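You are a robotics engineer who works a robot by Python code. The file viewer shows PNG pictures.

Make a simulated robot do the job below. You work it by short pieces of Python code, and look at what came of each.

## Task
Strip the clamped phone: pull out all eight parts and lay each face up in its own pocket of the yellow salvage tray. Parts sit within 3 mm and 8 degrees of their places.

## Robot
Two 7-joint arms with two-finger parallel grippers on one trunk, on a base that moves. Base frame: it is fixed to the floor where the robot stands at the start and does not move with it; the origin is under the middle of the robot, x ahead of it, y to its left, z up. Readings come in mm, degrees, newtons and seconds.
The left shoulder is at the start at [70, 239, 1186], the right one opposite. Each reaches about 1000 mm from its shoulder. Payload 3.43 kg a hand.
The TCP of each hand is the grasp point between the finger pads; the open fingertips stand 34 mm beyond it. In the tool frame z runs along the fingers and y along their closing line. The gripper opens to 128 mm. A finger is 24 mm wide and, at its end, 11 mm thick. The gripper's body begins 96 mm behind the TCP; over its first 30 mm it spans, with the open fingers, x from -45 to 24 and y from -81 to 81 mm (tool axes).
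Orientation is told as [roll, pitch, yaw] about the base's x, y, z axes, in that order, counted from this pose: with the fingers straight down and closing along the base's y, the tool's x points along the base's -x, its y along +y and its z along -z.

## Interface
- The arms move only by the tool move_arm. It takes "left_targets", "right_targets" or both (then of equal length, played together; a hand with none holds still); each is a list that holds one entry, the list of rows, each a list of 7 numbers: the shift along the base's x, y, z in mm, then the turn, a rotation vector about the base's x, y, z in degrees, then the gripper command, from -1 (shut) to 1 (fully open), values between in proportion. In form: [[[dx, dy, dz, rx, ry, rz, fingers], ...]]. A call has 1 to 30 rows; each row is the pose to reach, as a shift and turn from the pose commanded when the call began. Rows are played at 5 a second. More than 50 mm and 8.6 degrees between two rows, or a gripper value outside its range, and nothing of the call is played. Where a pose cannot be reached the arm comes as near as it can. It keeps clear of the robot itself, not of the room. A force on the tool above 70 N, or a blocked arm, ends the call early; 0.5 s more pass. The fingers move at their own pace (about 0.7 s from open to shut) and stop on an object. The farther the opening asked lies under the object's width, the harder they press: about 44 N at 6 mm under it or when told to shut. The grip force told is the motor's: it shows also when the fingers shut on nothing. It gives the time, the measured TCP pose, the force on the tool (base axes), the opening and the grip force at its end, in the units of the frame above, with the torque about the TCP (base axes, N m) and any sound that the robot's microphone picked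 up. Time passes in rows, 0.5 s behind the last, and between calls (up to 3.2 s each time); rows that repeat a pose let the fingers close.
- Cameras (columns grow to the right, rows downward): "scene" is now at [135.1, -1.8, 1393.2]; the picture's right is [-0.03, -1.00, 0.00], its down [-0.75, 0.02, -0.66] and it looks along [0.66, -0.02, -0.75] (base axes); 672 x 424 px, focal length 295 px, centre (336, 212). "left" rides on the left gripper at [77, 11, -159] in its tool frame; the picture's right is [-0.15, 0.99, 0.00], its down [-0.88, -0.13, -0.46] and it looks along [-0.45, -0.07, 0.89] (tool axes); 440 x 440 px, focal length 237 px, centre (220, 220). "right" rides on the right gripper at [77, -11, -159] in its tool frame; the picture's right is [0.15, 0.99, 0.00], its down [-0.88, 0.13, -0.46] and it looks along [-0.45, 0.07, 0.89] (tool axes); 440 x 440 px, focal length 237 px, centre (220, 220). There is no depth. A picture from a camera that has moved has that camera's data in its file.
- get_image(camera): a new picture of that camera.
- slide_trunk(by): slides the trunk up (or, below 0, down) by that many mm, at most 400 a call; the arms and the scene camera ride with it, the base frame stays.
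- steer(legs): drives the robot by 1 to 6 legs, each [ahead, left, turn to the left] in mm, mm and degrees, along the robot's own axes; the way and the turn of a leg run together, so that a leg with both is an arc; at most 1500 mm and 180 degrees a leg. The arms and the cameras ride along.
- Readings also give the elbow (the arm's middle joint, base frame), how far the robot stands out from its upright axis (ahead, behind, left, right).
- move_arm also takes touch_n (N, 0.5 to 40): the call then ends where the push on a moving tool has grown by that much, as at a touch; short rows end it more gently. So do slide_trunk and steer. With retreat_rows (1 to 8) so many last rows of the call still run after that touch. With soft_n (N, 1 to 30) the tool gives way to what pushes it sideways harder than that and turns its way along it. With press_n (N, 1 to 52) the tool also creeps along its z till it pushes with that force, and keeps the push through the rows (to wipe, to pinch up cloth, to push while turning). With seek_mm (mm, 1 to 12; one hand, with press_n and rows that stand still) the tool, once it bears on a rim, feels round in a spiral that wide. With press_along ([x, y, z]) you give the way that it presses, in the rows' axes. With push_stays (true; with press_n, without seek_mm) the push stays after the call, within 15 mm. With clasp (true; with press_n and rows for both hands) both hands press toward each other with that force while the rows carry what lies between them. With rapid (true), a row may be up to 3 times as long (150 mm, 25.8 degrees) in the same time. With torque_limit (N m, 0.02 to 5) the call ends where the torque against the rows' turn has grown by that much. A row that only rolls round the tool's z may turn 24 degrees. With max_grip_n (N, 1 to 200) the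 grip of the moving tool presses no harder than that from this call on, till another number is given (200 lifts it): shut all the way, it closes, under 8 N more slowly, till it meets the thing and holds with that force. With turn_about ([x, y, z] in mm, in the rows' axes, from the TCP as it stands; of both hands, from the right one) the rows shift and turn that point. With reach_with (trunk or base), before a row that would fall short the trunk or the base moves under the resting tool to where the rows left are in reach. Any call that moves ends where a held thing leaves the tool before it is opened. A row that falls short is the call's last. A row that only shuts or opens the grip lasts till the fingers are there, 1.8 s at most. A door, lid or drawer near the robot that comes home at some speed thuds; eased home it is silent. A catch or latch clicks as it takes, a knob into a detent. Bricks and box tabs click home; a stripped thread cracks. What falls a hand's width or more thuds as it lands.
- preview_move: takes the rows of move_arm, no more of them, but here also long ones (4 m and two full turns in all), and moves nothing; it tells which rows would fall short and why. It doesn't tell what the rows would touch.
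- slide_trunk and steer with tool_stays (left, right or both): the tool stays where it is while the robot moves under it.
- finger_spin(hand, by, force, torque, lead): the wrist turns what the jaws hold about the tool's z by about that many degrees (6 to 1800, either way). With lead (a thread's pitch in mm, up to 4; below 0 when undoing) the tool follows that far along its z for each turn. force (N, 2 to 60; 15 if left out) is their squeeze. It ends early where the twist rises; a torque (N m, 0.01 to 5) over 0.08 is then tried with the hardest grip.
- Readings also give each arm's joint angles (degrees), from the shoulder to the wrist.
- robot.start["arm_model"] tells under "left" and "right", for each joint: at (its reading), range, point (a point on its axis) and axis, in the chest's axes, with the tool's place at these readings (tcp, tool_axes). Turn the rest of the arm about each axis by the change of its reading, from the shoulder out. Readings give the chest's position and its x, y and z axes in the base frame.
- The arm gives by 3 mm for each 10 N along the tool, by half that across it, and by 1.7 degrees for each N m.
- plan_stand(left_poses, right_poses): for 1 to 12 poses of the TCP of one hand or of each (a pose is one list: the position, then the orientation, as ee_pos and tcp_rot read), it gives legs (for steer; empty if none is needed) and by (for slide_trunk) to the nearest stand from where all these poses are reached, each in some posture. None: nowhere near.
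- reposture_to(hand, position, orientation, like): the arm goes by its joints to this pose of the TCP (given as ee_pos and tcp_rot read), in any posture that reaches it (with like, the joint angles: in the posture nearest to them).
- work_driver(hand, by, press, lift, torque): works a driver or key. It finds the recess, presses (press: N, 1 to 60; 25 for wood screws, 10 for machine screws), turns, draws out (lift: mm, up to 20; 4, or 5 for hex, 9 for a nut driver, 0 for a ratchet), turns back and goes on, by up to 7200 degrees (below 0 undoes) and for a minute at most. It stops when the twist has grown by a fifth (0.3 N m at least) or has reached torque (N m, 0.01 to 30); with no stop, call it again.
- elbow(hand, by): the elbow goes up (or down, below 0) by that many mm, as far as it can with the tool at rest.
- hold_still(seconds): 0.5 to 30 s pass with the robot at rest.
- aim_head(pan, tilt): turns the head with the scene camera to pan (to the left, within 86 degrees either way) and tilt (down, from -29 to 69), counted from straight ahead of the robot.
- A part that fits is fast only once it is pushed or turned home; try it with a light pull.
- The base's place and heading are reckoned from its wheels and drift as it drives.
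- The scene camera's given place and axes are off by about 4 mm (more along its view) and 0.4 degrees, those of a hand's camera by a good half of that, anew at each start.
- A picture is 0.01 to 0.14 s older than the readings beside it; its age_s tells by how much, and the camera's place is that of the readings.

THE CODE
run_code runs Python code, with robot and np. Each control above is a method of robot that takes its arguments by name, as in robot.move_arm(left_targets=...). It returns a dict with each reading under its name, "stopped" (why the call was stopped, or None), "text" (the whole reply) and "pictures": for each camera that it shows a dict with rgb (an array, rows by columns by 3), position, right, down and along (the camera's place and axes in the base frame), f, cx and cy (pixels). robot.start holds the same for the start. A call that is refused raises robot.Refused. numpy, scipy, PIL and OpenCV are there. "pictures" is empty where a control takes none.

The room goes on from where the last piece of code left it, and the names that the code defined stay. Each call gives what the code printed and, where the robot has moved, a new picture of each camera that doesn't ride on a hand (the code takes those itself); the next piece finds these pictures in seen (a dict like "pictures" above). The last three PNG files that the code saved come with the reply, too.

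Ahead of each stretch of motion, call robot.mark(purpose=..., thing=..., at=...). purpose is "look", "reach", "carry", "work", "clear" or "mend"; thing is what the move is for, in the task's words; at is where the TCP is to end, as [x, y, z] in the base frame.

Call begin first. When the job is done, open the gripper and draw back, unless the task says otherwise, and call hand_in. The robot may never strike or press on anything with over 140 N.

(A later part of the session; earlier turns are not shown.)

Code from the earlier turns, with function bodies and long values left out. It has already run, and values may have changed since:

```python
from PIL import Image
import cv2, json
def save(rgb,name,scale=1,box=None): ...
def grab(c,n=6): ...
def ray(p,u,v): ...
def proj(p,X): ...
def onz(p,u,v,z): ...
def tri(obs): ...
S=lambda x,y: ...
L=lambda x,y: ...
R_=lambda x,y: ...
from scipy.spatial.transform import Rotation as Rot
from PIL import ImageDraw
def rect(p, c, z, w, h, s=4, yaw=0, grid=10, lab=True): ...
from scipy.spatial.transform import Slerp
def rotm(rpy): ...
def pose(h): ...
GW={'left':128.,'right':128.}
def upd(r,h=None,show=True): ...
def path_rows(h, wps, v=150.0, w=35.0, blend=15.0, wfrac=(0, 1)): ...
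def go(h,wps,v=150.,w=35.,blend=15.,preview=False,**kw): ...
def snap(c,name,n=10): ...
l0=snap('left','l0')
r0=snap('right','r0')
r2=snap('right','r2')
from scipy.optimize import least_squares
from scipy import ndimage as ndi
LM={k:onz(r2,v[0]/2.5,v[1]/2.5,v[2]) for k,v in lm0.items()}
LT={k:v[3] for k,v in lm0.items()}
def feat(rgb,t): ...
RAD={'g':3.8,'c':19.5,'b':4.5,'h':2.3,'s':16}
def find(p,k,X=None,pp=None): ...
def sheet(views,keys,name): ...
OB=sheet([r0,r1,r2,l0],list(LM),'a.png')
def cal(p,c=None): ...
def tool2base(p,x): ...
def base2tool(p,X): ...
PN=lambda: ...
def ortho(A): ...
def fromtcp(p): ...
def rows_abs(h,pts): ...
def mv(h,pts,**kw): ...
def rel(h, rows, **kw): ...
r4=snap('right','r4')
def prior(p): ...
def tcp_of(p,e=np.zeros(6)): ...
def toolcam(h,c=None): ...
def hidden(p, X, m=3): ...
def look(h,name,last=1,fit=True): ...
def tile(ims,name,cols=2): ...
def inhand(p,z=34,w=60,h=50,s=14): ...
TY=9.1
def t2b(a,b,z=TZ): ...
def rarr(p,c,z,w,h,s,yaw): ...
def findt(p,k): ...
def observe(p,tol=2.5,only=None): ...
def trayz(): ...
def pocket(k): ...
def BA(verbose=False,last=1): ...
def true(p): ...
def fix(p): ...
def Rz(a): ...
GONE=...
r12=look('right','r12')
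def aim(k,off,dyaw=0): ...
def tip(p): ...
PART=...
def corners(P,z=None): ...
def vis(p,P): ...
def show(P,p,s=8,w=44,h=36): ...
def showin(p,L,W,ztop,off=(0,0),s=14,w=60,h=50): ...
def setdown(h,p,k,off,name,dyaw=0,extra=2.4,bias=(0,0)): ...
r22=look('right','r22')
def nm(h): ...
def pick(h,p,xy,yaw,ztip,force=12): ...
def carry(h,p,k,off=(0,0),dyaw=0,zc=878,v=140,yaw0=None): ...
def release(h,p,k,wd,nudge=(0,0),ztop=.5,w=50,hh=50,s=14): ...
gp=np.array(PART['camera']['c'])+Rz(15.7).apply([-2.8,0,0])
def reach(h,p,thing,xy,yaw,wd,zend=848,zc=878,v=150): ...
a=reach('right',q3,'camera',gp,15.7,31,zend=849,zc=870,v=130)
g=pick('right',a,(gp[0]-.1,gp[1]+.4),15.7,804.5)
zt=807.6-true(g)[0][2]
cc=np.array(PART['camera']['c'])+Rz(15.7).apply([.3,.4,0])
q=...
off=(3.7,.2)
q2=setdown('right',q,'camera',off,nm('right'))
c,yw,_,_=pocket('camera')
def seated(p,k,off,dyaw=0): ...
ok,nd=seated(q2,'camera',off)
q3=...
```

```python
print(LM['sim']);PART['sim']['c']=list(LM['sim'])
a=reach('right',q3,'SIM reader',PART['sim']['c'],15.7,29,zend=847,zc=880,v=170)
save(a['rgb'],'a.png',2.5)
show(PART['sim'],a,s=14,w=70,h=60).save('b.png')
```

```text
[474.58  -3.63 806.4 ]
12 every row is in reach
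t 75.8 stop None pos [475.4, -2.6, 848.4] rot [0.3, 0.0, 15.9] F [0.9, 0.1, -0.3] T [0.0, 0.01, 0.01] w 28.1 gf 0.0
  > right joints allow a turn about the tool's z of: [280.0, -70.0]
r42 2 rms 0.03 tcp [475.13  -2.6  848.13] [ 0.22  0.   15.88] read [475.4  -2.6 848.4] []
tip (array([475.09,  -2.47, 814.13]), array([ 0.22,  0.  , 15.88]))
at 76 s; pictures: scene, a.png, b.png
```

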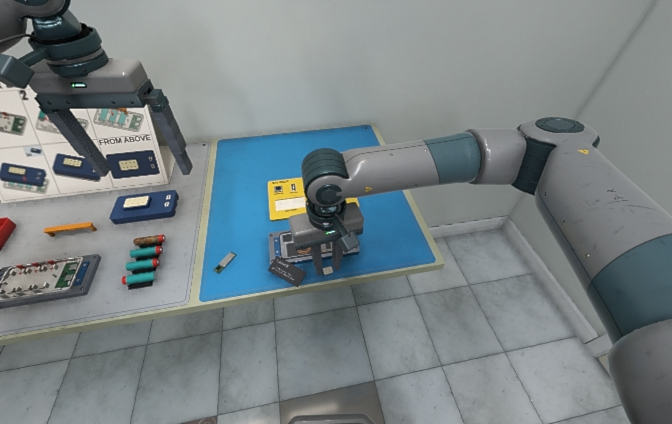

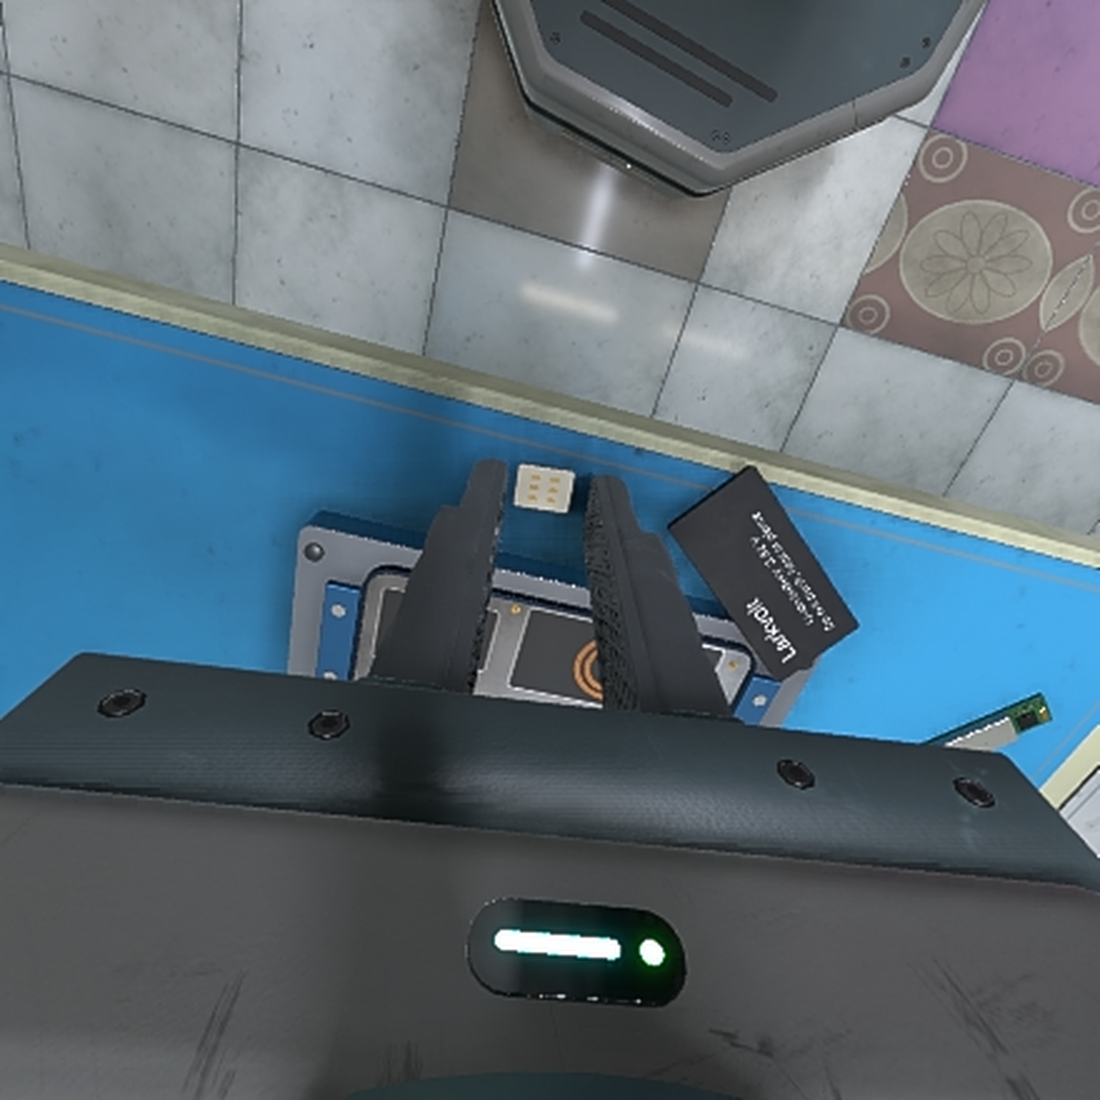

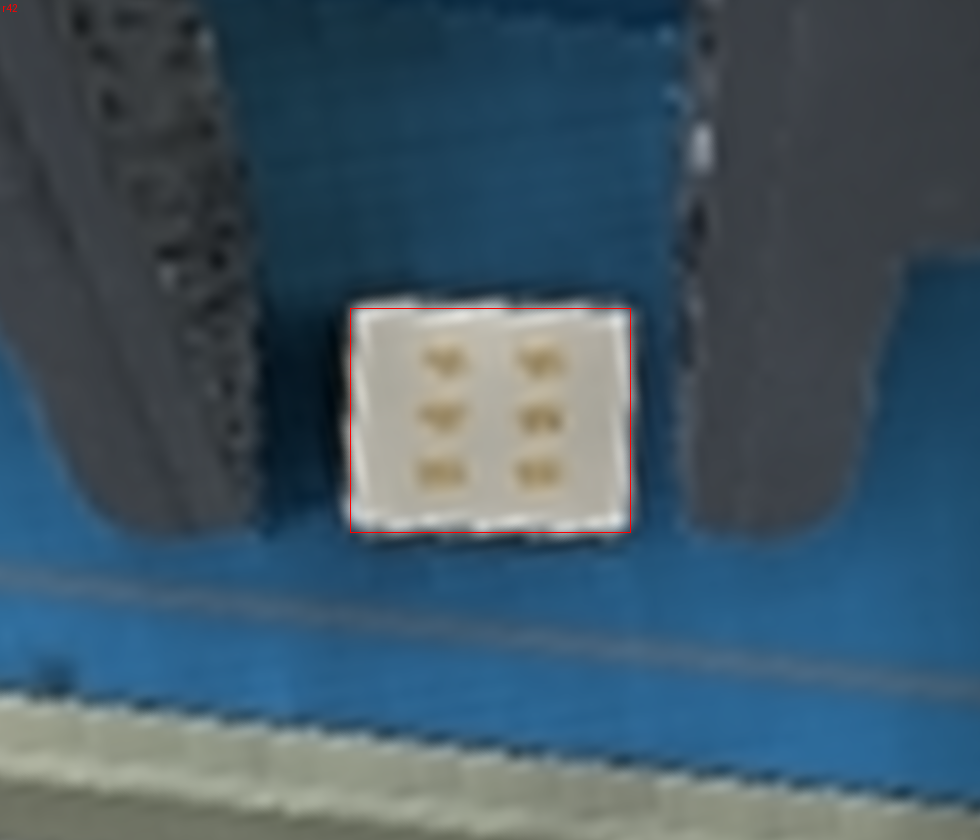

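```python
for k in ['g1','g2','g3','b1','b2','b3','sim']:
    print(k,hidden(a,LM[k],RAD[LT[k]]),proj(a['cal'],LM[k]),find(a,k,pp=a['cal']),(a['name'],k) in OB)
observe(a);BA()
```

```text
g1 True [180.13 237.84] [165.68 244.15] False
g2 False [206.32 243.78] [206.31 243.82] True
g3 True [293.2  266.61] [293.23 266.45] False
b1 False [135.36 244.37] [135.38 244.33] True
b2 True [132.01 270.8 ] [132.03 270.28] False
b3 True [303.77 280.38] [303.93 280.32] False
sim True [217.6  195.46] [217.57 195.36] False
r42 2 rms 0.03 tcp [475.13  -2.6  848.13] [ 0.22  0.   15.88] read [475.4  -2.6 848.4] []
at 76 s; pictures: none, as the robot has not moved
```

```python
FORCE=['g3','b2','b3']
def look(h,name,last=1,fit=True):
    p=snap(h,name);prior(p);p['cal']=cal(p);p['E']=np.zeros(6)
    observe(p)
    for k in FORCE:
        uv=find(p,k,pp=p['cal'])
        if uv is not None and np.linalg.norm(uv-proj(p['cal'],LM[k]))<2.5: OB[(name,k)]=uv
    if fit and any(o[0]==name for o in OB): BA(last=last)
    return p
for k in FORCE+['sim']: OB[(a['name'],k)]=find(a,k,pp=a['cal'])
BA();GONE.add('sim')
g=pick('right',a,LM['sim'],15.5,803.6)
FORCE=[]
zt=806.4-true(g)[0][2]
off=(Rz(-15.7).apply(LM['sim']-tip(g)[0])[0]+.2,.2);print(off)
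if 17<g['w']<22:
    q=carry('right',g,'sim',off,zc=880,v=160)
    tile([showin(g,16,20,zt,off=off,w=50),showin(q,16,20,zt,off=off,w=50)],'b.png')
```

```text
r42 6 rms 0.1 tcp [475.24  -2.55 848.1 ] [ 0.19 -0.03 15.87] read [475.4  -2.6 848.4] []
t 77.2 stop None pos [473.9, -3.8, 835.9] rot [0.2, -0.1, 15.4] F [-0.2, 0.0, -0.3] T [-0.03, -0.05, 0.01] w 28.1 gf 0.0
  > right joints allow a turn about the tool's z of: [280.0, -70.0]
r43 4 rms 0.06 tcp [474.21  -3.88 836.96] [ 0.27 -0.1  15.42] read [473.9  -3.8 835.9] []
dz 0.635220049228451
t 78.3 stop None pos [473.6, -4.2, 835.8] rot [0.2, 0.0, 15.4] F [0.6, -0.3, 0.2] T [0.01, -0.02, 0.03] w 19.6 gf 10.7
  > right joints allow a turn about the tool's z of: [280.0, -70.0]
r44 4 rms 0.04 tcp [473.89  -4.32 836.83] [ 0.21  0.1  15.38] read [473.6  -4.2 835.8] []
tip (array([473.8 ,  -4.21, 802.83]), array([ 0.21,  0.1 , 15.38]))
(np.float64(1.1075979389955724), 0.2)
12 every row is in reach
t 81.3 stop None pos [713.8, -54.4, 850.5] rot [-0.1, 0.0, 9.3] F [-0.5, 0.5, -0.5] T [0.02, -0.01, -0.04] w 19.6 gf 10.3
  > right joints allow a turn about the tool's z of: [310.0, -30.0]
r45 10 rms 0.1 tcp [713.32 -55.37 849.97] [-0.23  0.02  9.26] read [713.8 -54.4 850.5] []
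err [0.42 1.21 6.3 ]
at 81 s; pictures: scene, b.png
```

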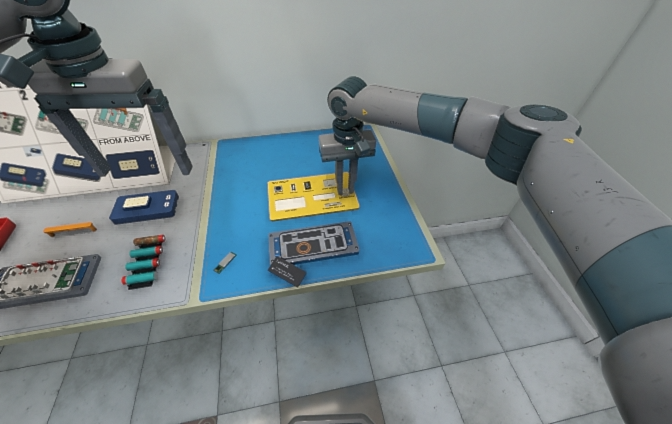

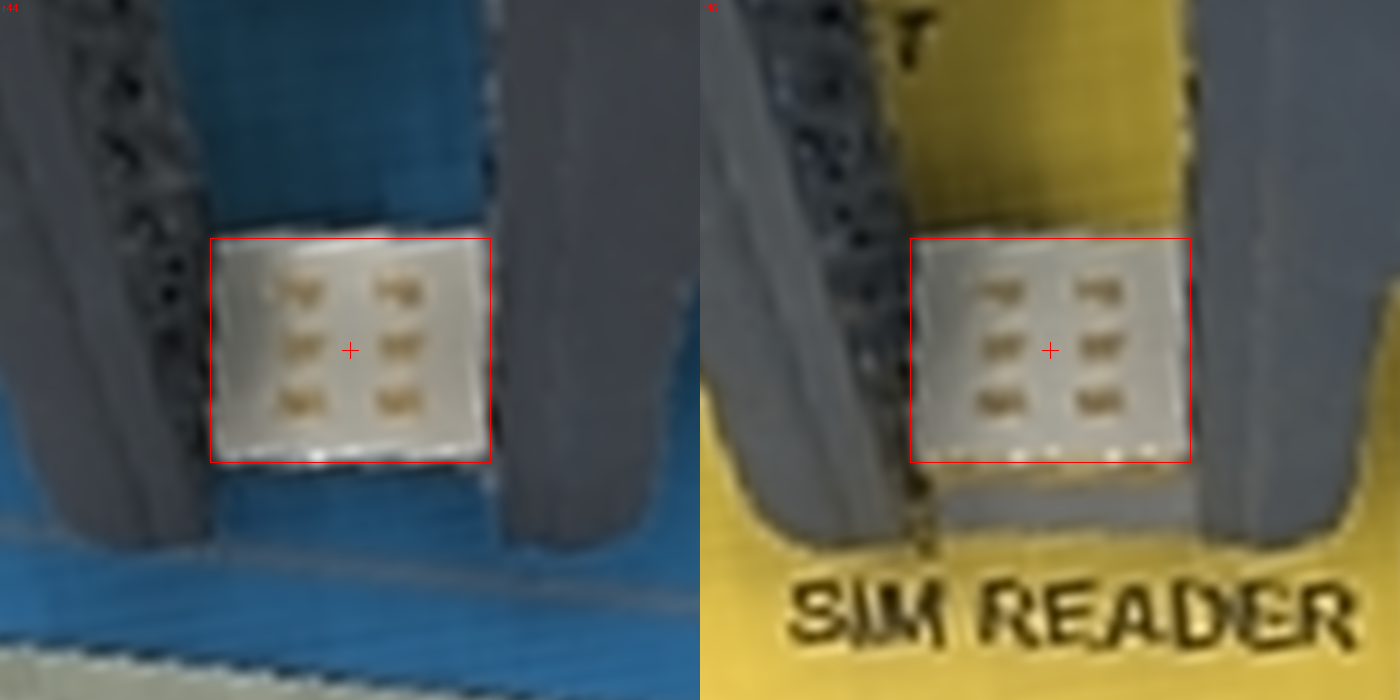

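```python
off=(1.35,.2)
q2=setdown('right',q,'sim',off,nm('right'))
ok,nd=seated(q2,'sim',off);print(ok,nd)
if ok: q3=release('right',q2,'sim',26,nudge=nd,ztop=.5)
# battery corners
tile([rect(p['cal'],(471,86),813,110,110,s=4.2,grid=10) for p in [l0,r0,r2,r4,r12,PN()['r42']]],'b.png',3)
```

```text
t 83.7 stop stopped in row 9 (right hand): the force on the tool changed by as much as was asked; the commanded pose now lies on the row's line, as far along as the tool got pos [713.8, -56.5, 842.5] rot [-0.1, -0.1, 9.3] F [-0.6, -0.2, 0.4] T [0.02, 0.0, -0.03] w 19.6 gf 10.3
  > right joints allow a turn about the tool's z of: [310.0, -30.0]
  > stopped in row 9 (right hand): the force on the tool changed by as much as was asked; the commanded pose now lies on the row's line, as far along as the tool got
r46 10 rms 0.04 tcp [712.67 -57.27 843.45] [-0.24 -0.02  9.28] read [713.8 -56.5 842.5] []
err [-0.09 -0.65 -0.25] 0.21883068901849256
True (0, np.float64(0.45828381317213257))
t 84.4 stop None pos [712.2, -57.5, 842.3] rot [-0.4, -0.1, 8.8] F [-0.2, -0.5, 0.1] T [0.0, -0.01, 0.02] w 26.2 gf 0.1
  > right joints allow a turn about the tool's z of: [310.0, -30.0]
r47 10 rms 0.05 tcp [711.89 -57.22 843.23] [-0.3  -0.08  8.8 ] read [712.2 -57.5 842.3] []
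at 84 s; pictures: scene, a.png, b.png
```

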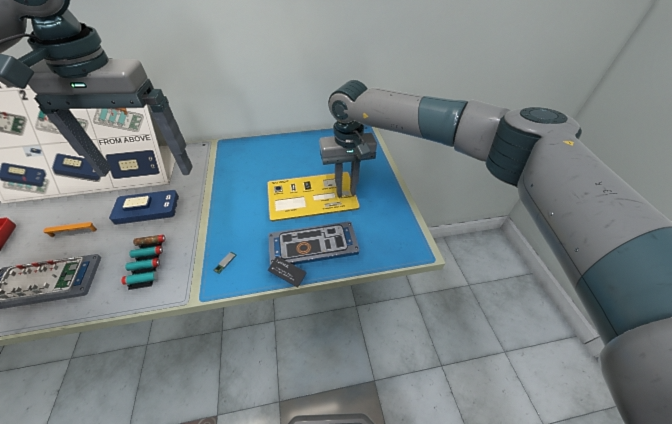

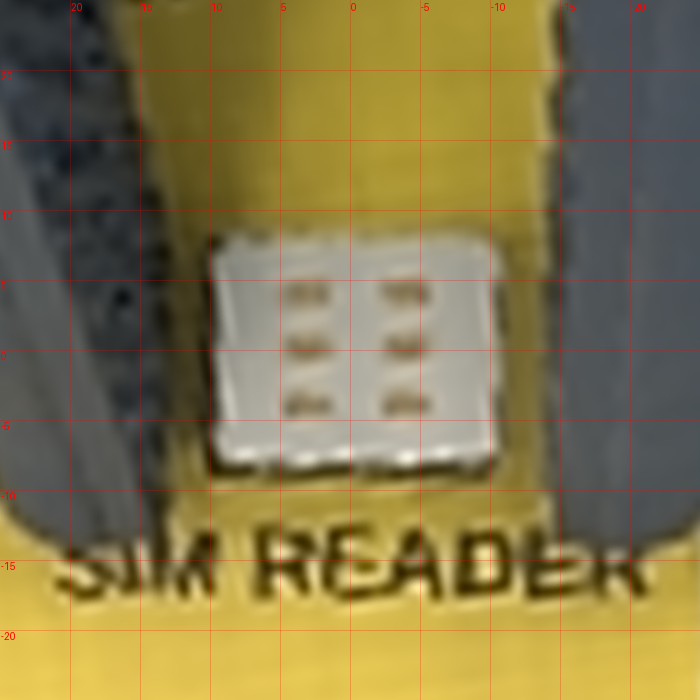

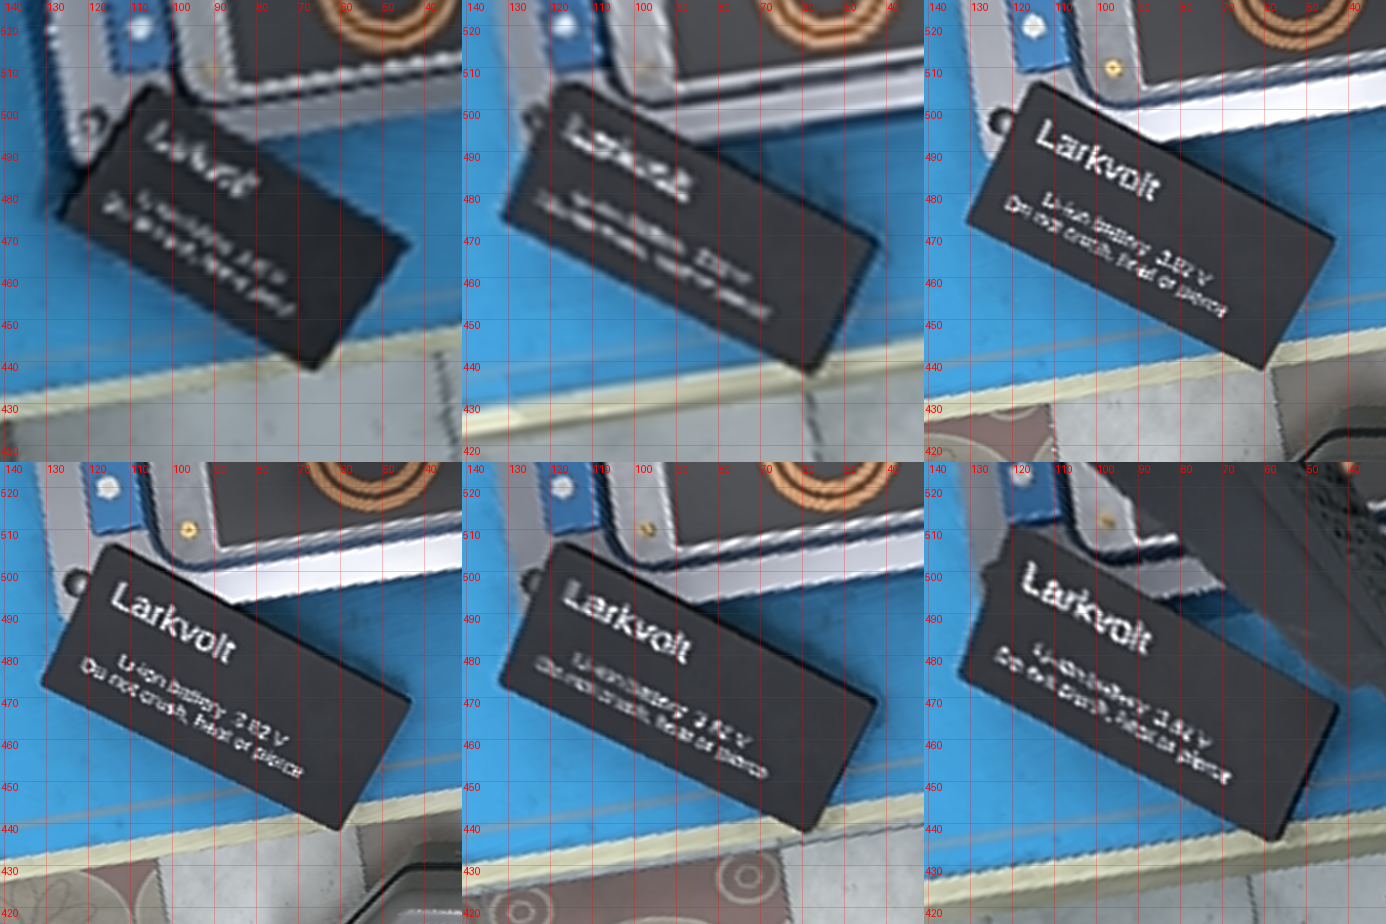

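```python
def planecam(pc,c,R):
    q=dict(pc);M=R.inv()
    q['position']=M.apply(pc['position']-np.array(c))
    for k in ['right','down','along']: q[k]=M.apply(pc[k])
    return q
pn=PN();VB=[pn[n] for n in ['r2','l0','r0','r1','r4','r5','r10','r12','r42','r36']]
def Rb(x): return Rz(x[3])*rotm([x[4],x[5],0])
def lab(p,x):
    I=rarr(planecam(p['cal'],x[:3],Rb(x)),(0,0),0,66,28,2,0)[...,1];return I
def labf(p,x):
    jj,ii=np.meshgrid(np.arange(-33,33,.5),np.arange(-14,14,.5))
    X=np.array(x[:3])+Rb(x).apply(np.stack([ii,jj,0*ii],-1).reshape(-1,3));uv=proj(p['cal'],X)-.5
    I=ndi.map_coordinates(p['rgb'][...,1],[uv[:,1],uv[:,0]],order=1).reshape(ii.shape);I=ndi.gaussian_filter(I,2.5);I-=I.mean();return I/np.linalg.norm(I)
xb=np.array([471.3,86,814,-28.5,9,-9.])
def f(v):
    x=xb.copy();x[[2,4,5]]=v;I=[labf(p,x) for p in VB[:9]];m=np.mean(I,0);return np.concatenate([(i-m).ravel() for i in I])
s=least_squares(f,xb[[2,4,5]],diff_step=None,x_scale=1);xb[[2,4,5]]=s.x;print(xb,s.cost)
def showb(p,x,s=5):
    im=rect(planecam(p['cal'],x[:3],Rb(x)),(0,0),0,92,56,s=s,grid=0);d=ImageDraw.Draw(im)
    d.rectangle([im.width/2-39*s,im.height/2-19*s,im.width/2+39*s,im.height/2+19*s],outline='red');d.text((2,2),p['name'],fill='red');return im
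tile([showb(p,xb) for p in VB[:9]],'b.png',3)
print(corners(dict(c=xb[:3],R=Rb(xb),yaw=0,a=38,b=78)))
save(r22['rgb'],'c.png',8,(0,0,120,90))
```

```text
[471.3   86.   816.   -28.5    8.9  -12.23] 0.0915197903315097
[[437.72  60.39 806.07]
 [472.24 129.33 817.86]
 [504.88 111.61 825.92]
 [470.36  42.67 814.13]]
at 84 s; pictures: b.png, c.png
```

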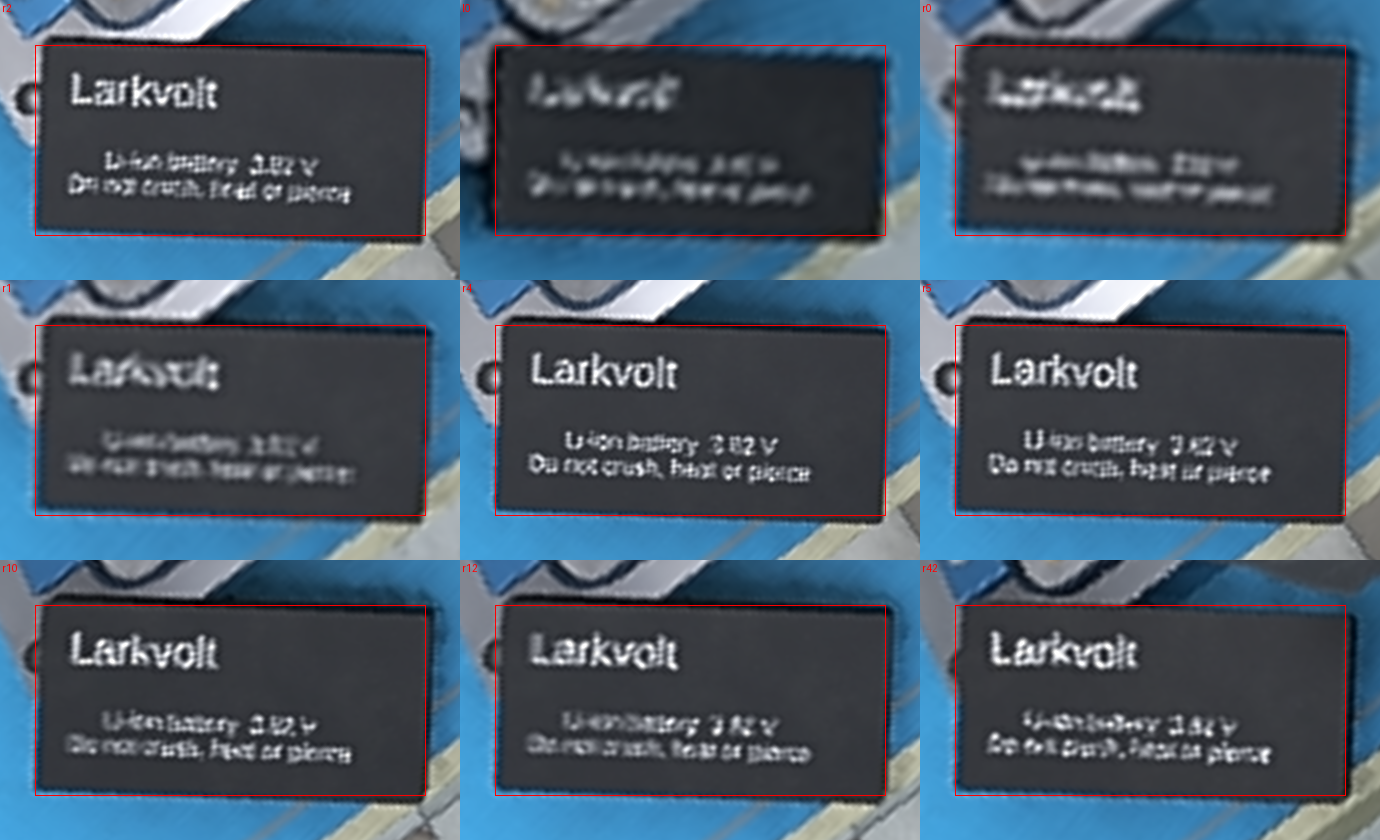

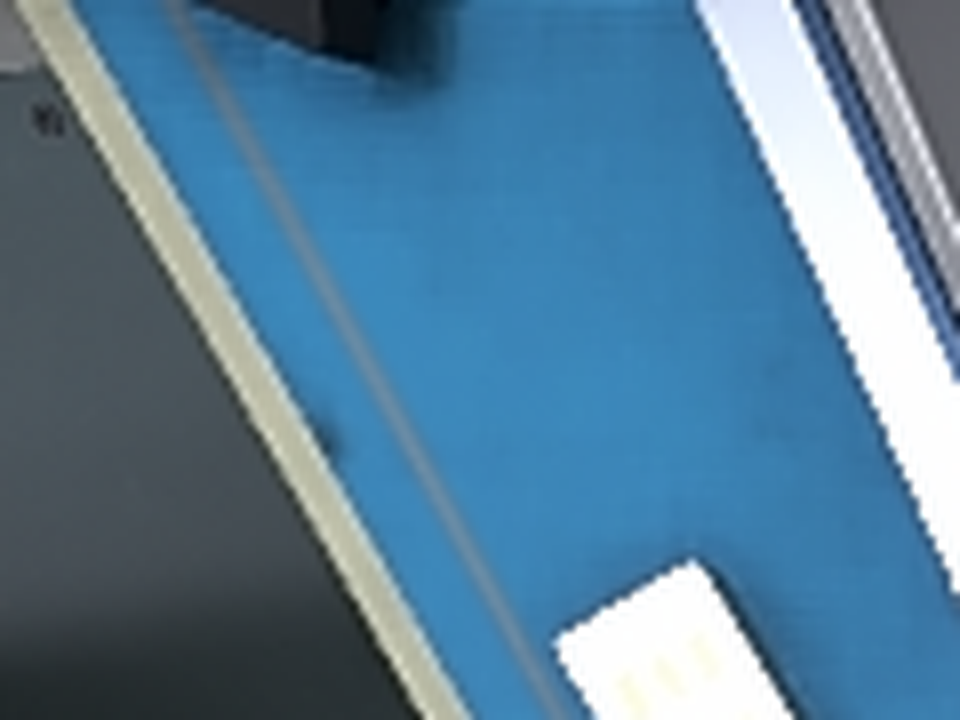

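```python
RB=Rb(xb)*Rz(-1.4);CB=xb[:3]+Rb(xb).apply([-.45,-.1,0]);NB=RB.apply([0,0,1]);print(CB,NB,RB.as_euler('xyz',degrees=True))
PB=dict(c=CB,R=RB,yaw=0,a=38,b=78)
def overlay(p,P,th,box,s):
    im=Image.fromarray(p['rgb'].astype(np.uint8)).crop(box);im=im.resize((im.width*s,im.height*s),Image.LANCZOS);d=ImageDraw.Draw(im)
    for z,col in[(0,'red'),(-th,'yellow')]:
        uv=(proj(p['cal'],corners(P,z))-box[:2])*s;d.line([tuple(x) for x in uv]+[tuple(uv[0])],fill=col)
    return im
tile([overlay(pn['r22'],PB,4.5,(0,0,70,40),10),overlay(pn['r31'],PB,4.5,(0,0,70,40),10)],'c.png')
fix(q3);t,rp=true(q3)
G=CB+RB.apply([3,0,34-2.8]);H=G+NB*14;H2=G+NB*40
sl=Slerp([0,1],Rot.concatenate([rotm(rp),RB]))
W=[([t[0],t[1],860],None,26),([t[0]-18,t[1]+10,885],sl(.06),28),(H2+np.array([14,-8,8]),sl(.96),86),(G+NB*30,RB,86),(H,RB,86)]
go('right',W,v=160,w=40,blend=8,preview=True)
robot.mark(purpose='reach',thing='battery',at=list(G))
go('right',W,v=160,w=40,blend=8)
a=look('right',nm('right'))
print(RB.inv().apply(true(a)[0]-G),(RB.inv()*rotm(true(a)[1])).as_rotvec(degrees=True))
save(a['rgb'],'a.png',2.5)
def showB(p,s=10):
    im=rect(planecam(p['cal'],CB,RB),(0,0),0,120,60,s=s,grid=0);d=ImageDraw.Draw(im)
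    d.rectangle([im.width/2-39*s,im.height/2-19*s,im.width/2+39*s,im.height/2+19*s],outline='red');return im
showB(a).save('b.png')
```

```text
[470.87  86.12 815.88] [-0.26 -0.04  0.97] [  9.19 -12.01 -29.91]
13 every row is in reach
t 87.6 stop None pos [462.4, 82.3, 860.7] rot [9.0, -12.2, -29.6] F [-0.1, 0.2, -0.2] T [0.01, -0.01, 0.0] w 86.4 gf 0.0
  > right joints allow a turn about the tool's z of: [230.0, -140.0]
r48 4 rms 0.05 tcp [461.65  82.34 860.  ] [  9.02 -12.15 -29.52] read [462.4  82.3 860.7] []
[ 0.21 -0.68 13.91] [-0.09 -0.07  0.4 ]
at 88 s; pictures: scene, c.png, a.png, b.png
```

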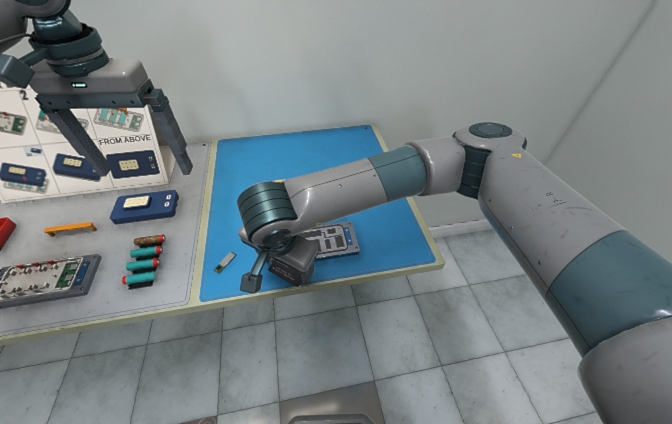

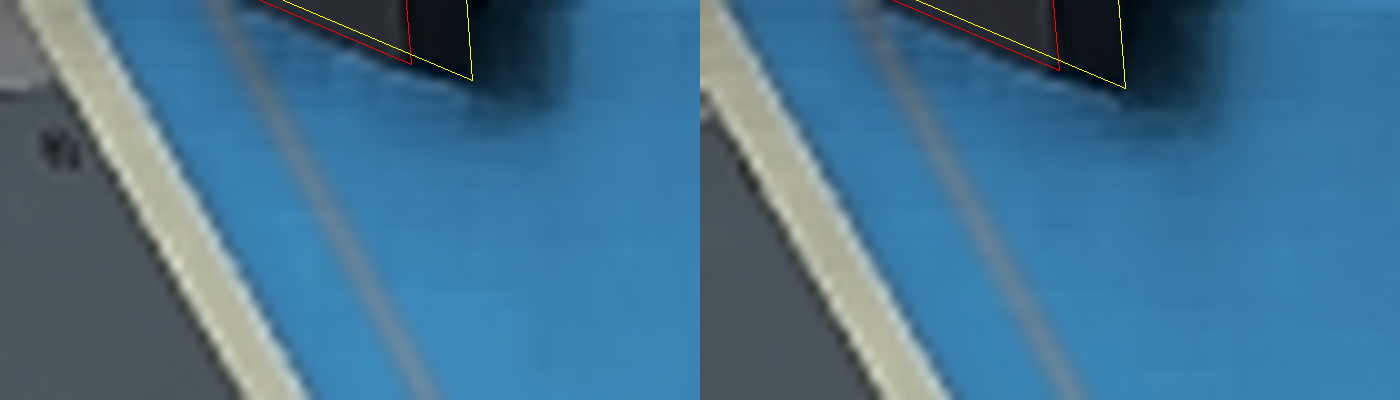

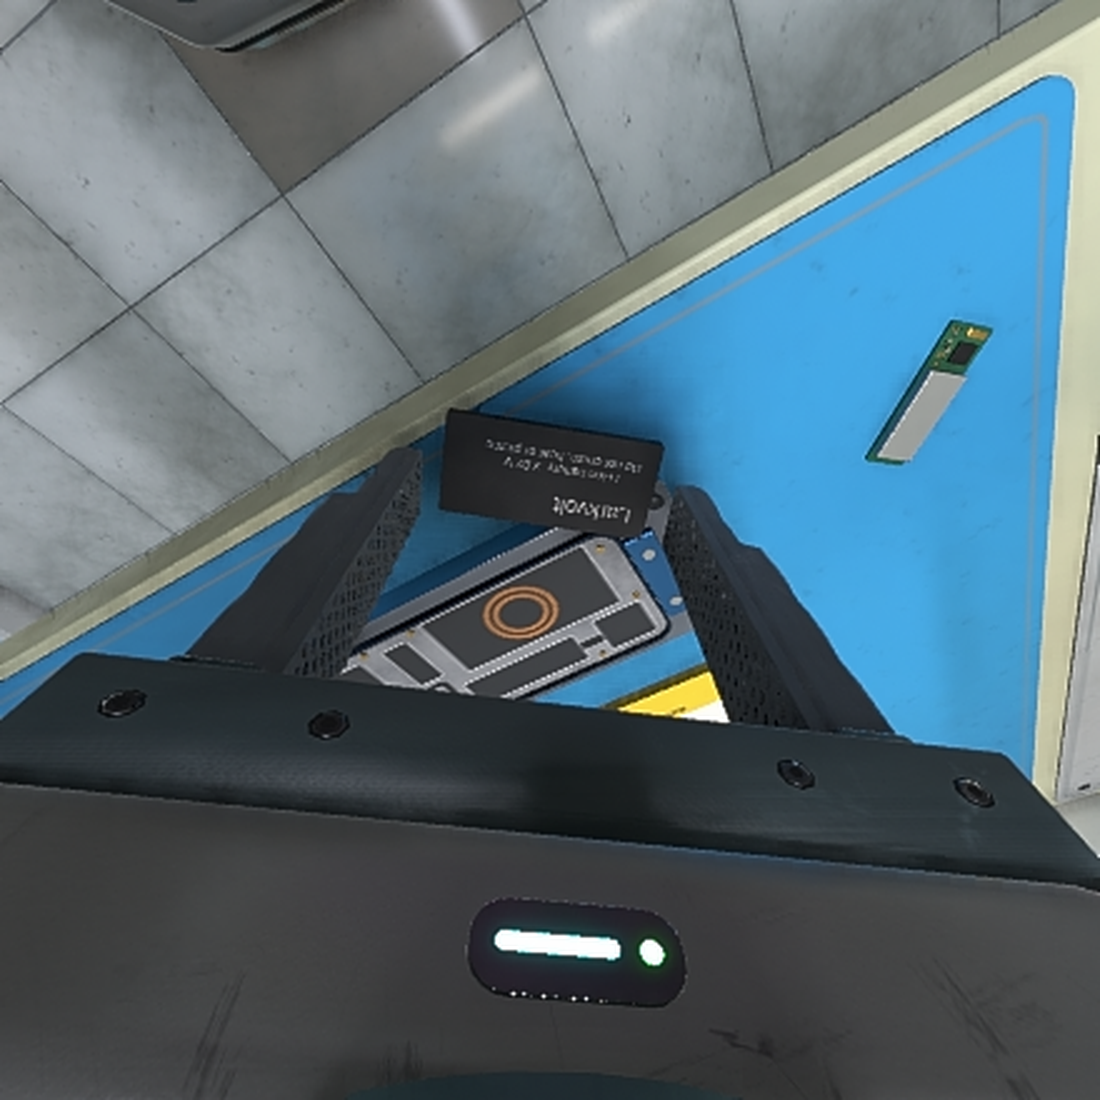

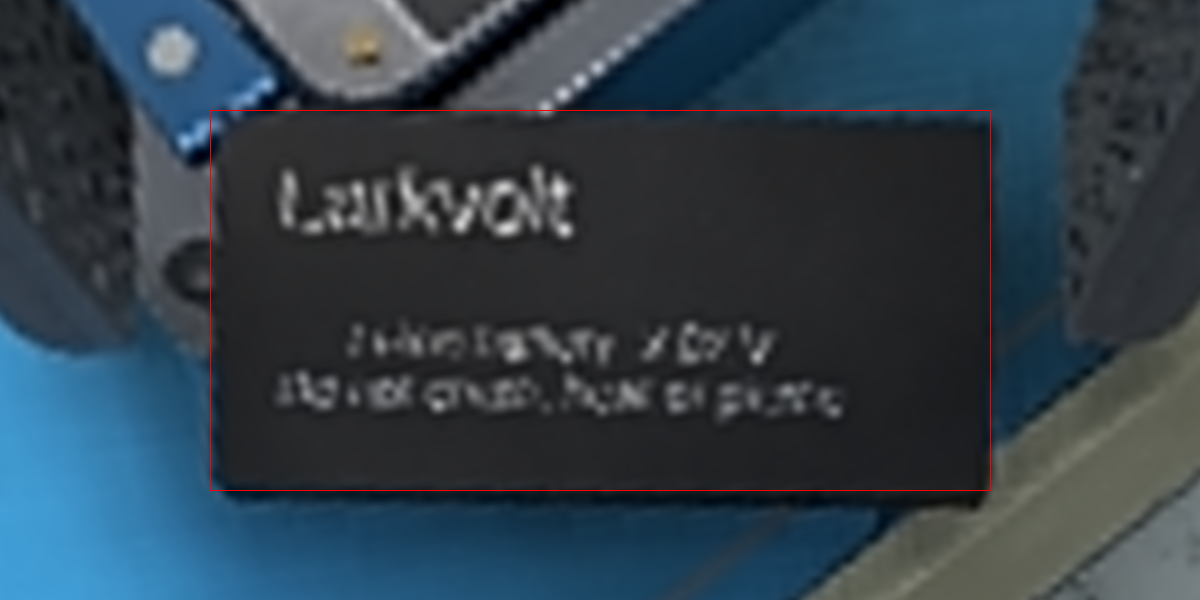

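```python
def boxpts(c,R,a,b,th): 
    return np.array(c)+R.apply([[sa*a/2,sb*b/2,-th*k] for k in(0,1) for sa,sb in[(-1,-1),(-1,1),(1,1),(1,-1)]])
def edgeobs(p,B,fn,rng=3.,mincon=40):
    uv=proj(p['cal'],B);hull=cv2.convexHull(uv.astype(np.float32),returnPoints=False).ravel();cen=uv.mean(0);F=fn(p['rgb']);out=[]
    for i,j in zip(hull,np.roll(hull,-1)):
        L=np.linalg.norm(uv[j]-uv[i])
        if L<9: continue
        tdir=(uv[j]-uv[i])/L;n=np.array([tdir[1],-tdir[0]]);n*=np.sign(n@(uv[i]-cen))
        for s_ in np.arange(2.5,L-2.5,2):
            x=uv[i]+tdir*s_
            if x.min()<3 or x.max()>436 or hidden(p,B[i]+(B[j]-B[i])*s_/L,4): continue
            ds=np.arange(-rng,rng+.01,.25);pr=np.mean([ndi.map_coordinates(F,(x+k*tdir+ds[:,None]*n-.5).T[::-1],order=1) for k in(-.7,0,.7)],0)
            lo,hi=pr[:2].mean(),pr[-2:].mean()
            if hi-lo<mincon: continue
            k=np.where((pr[:-1]<(lo+hi)/2)&(pr[1:]>=(lo+hi)/2))[0]
            if len(k)!=1: continue
            k=k[0];d=ds[k]+.25*((lo+hi)/2-pr[k])/(pr[k+1]-pr[k]);out.append((i,j,x+d*n,n))
    return out
def fitbox(V,c,R,a,b,th,fn,flat=False):
    for it in range(3):
        O=[(p,edgeobs(p,boxpts(c,R,a,b,th),fn)) for p in V];O=[(p,o) for p,o in O if o]
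        def f(x):
            B=boxpts(c+x[:3],R*Rot.from_rotvec(x[3:6],degrees=True),a,b,th+x[6]);r=[]
            for p,o in O:
                uv=proj(p['cal'],B)
                for i,j,y,n in o:
                    t=uv[j]-uv[i];m=np.array([t[1],-t[0]])/np.linalg.norm(t);m*=np.sign(m@n);r.append((y-uv[i])@m-x[7])
            return np.r_[r,x[6]*.3,x[3:5]*(100 if flat else 0)]
        s=least_squares(f,np.zeros(8),loss='soft_l1',f_scale=.2);x=s.x
        c=c+x[:3];R=R*Rot.from_rotvec(x[3:6],degrees=True);th+=x[6]
    print(c,R.as_euler('xyz',degrees=True),'th',th,'bias',x[7],'rms',np.median(np.abs(s.fun)),[(p['name'],len(o)) for p,o in O]);return c,R,th
pn=PN()
CB,RB,TH=fitbox([pn[n] for n in ['r2','l0','r0','r1','r4','r5','r10','r12','r42','r43','r22','r31','r48']],CB,RB,38,78,4.5,lambda I:I[...,2])
NB=RB.apply([0,0,1]);print(boxpts(CB,RB,38,78,TH))
showB(a).save('b.png')
```

```text
[470.37  85.9  815.92] [  9.61 -12.45 -30.77] th 6.100431758719625 bias -0.13314238952512644 rms 0.09178590237638659 [('r2', 98), ('l0', 58), ('r0', 49), ('r1', 67), ('r4', 113), ('r5', 103), ('r10', 97), ('r12', 91), ('r42', 79), ('r43', 80), ('r22', 4), ('r31', 8), ('r48', 62)]
[[435.97  61.63 805.47]
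 [472.9  129.15 818.18]
 [504.78 110.17 826.37]
 [467.85  42.65 813.66]
 [437.6   61.84 799.59]
 [474.53 129.36 812.31]
 [506.42 110.38 820.5 ]
 [469.49  42.86 807.79]]
at 88 s; pictures: b.png
```

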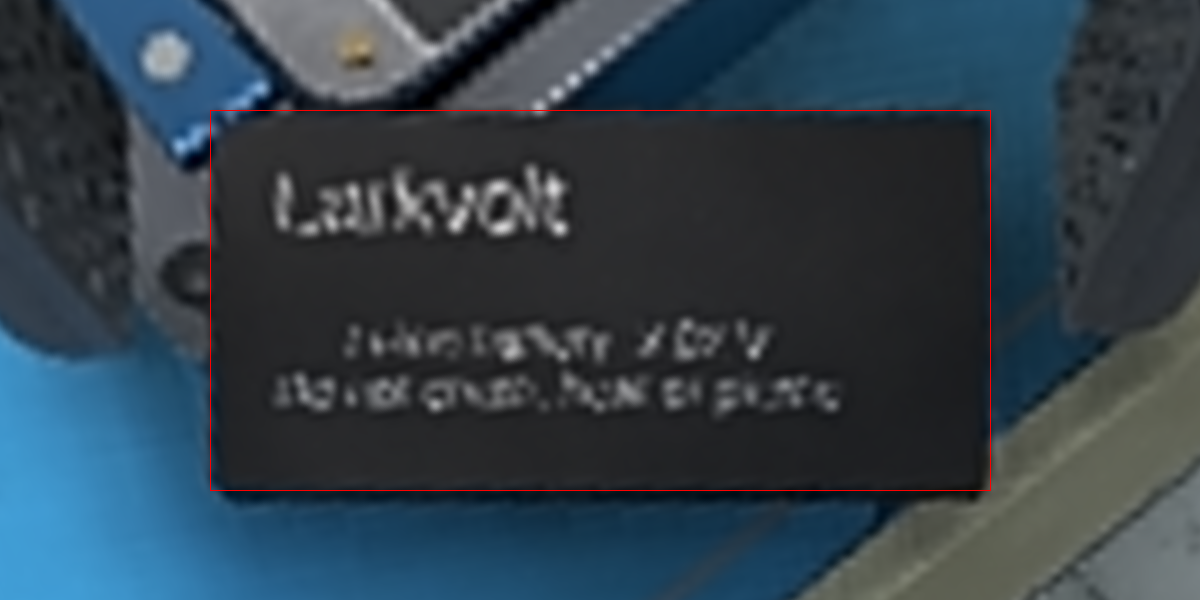

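```python
G=CB+RB.apply([4,0,34-3.0]);fix(a)
r=mv('right',[(G+NB*h,RB,83) for h in [12,9,6,3.8,2,.8,0]],touch_n=3)
g0=look('right',nm('right'))
e=RB.inv().apply(true(g0)[0]-G);print(e,(RB.inv()*rotm(true(g0)[1])).as_rotvec(degrees=True))
if abs(e[2])<1.0:
    r=rel('right',[(0,0,0,0)],max_grip_n=12)
    g=look('right',nm('right'))
    zt=rotm(true(g)[1]).inv().apply(CB-true(g)[0]);print(zt)
    showin(g,38,78,zt[2],off=zt[:2],s=10,w=110,h=60).save('b.png')
showB(g0).save('a.png')
```

```text
t 89.3 stop None pos [467.6, 83.7, 846.5] rot [9.8, -12.4, -30.8] F [0.0, 0.5, 1.0] T [0.0, 0.02, -0.01] w 83.0 gf 0.1
  > right joints allow a turn about the tool's z of: [230.0, -150.0]
r49 3 rms 0.02 tcp [466.02  83.32 847.15] [  9.8  -12.39 -30.77] read [467.6  83.7 846.5] []
[0.36 0.8  0.32] [ 0.19  0.05 -0.01]
t 90.3 stop None pos [468.0, 84.1, 846.7] rot [9.6, -12.7, -30.6] F [-1.1, 0.7, 1.0] T [0.03, 0.0, 0.0] w 77.3 gf 11.8
  > right joints allow a turn about the tool's z of: [230.0, -150.0]
r50 3 rms 0.06 tcp [466.64  83.65 847.1 ] [  9.69 -12.64 -30.72] read [468.   84.1 846.7] []
[ -4.82  -1.41 -31.08]
at 90 s; pictures: scene, b.png, a.png
```

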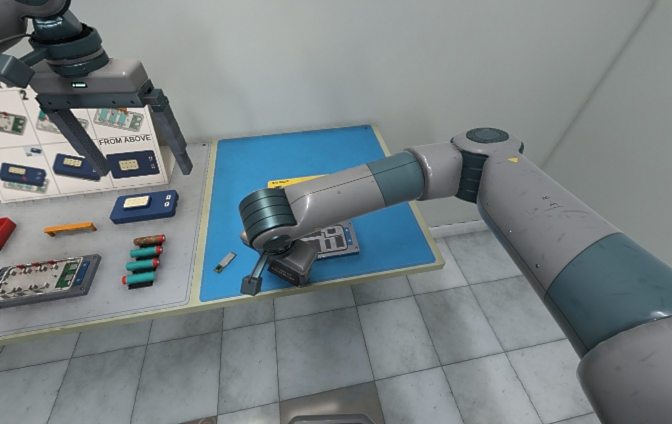

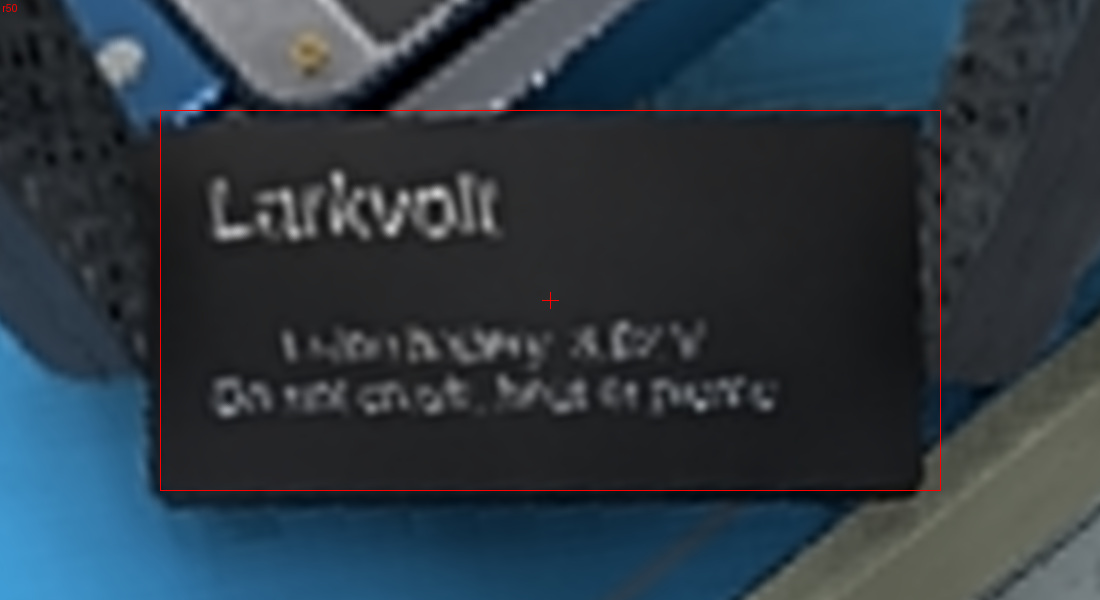

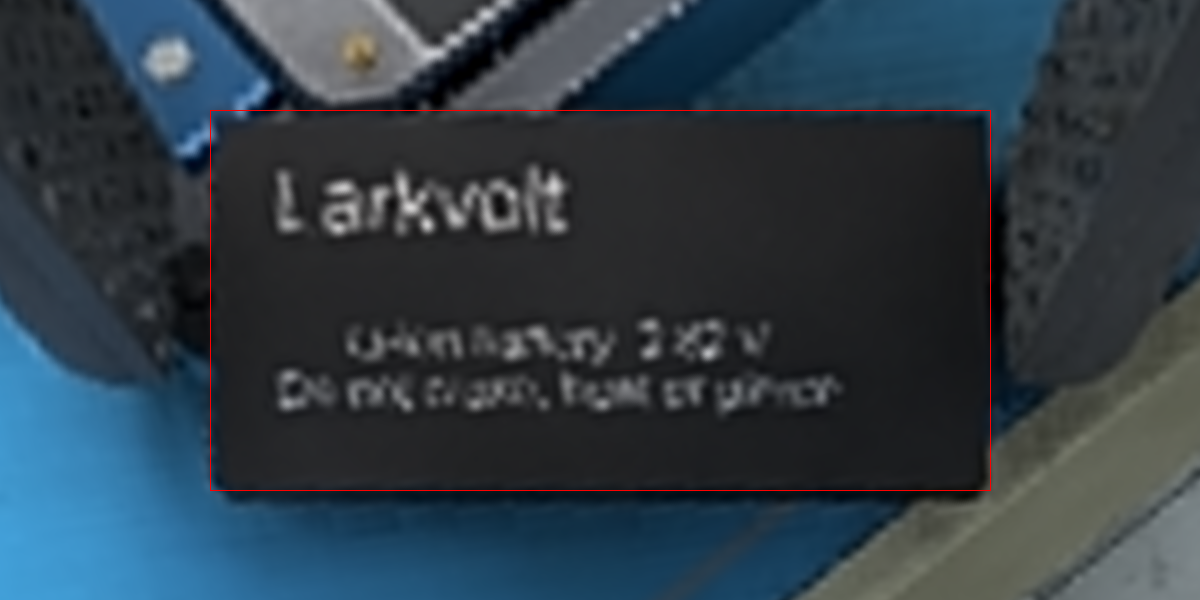

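```python
off=(-5.2,.2);tg,yw=aim('battery',off);fix(g);t,rp=true(g)
sl=Slerp([0,1],Rot.concatenate([rotm(rp),Rz(yw)]))
W=[(t+[0,0,20],None,0),(t+[18,0,36],sl(.1),0),([tg[0]-10,tg[1],876],sl(.98),0),([tg[0],tg[1],865],sl(1.),0),([tg[0],tg[1],852],None,0)]
rows,_=path_rows('right',W,100,30,8);pv=robot.preview_move(right_targets=[rows])['text'];print(len(rows),pv);assert 'every row' in pv
robot.mark(purpose='carry',thing='battery',at=[tg[0],tg[1],843.5])
go('right',W,v=100,w=30,blend=8)
q=look('right',nm('right'));print(tip(q)[0]-aim('battery',off)[0])
showin(q,38,78,zt[2],off=off,s=10,w=110,h=60).save('b.png')
save(q['rgb'],'a.png',2.5)
```

```text
16 every row is in reach
t 94.0 stop None pos [684.1, 97.4, 853.3] rot [0.2, 0.2, 8.6] F [-0.2, 0.0, -0.6] T [0.02, 0.0, -0.01] w 77.3 gf 11.8
  > right joints allow a turn about the tool's z of: [300.0, -40.0]
r51 11 rms 0.04 tcp [684.1   95.31 852.34] [0.18 0.23 8.6 ] read [684.1  97.4 853.3] []
[-1.2  1.   8.6]
at 94 s; pictures: scene, b.png, a.png
```

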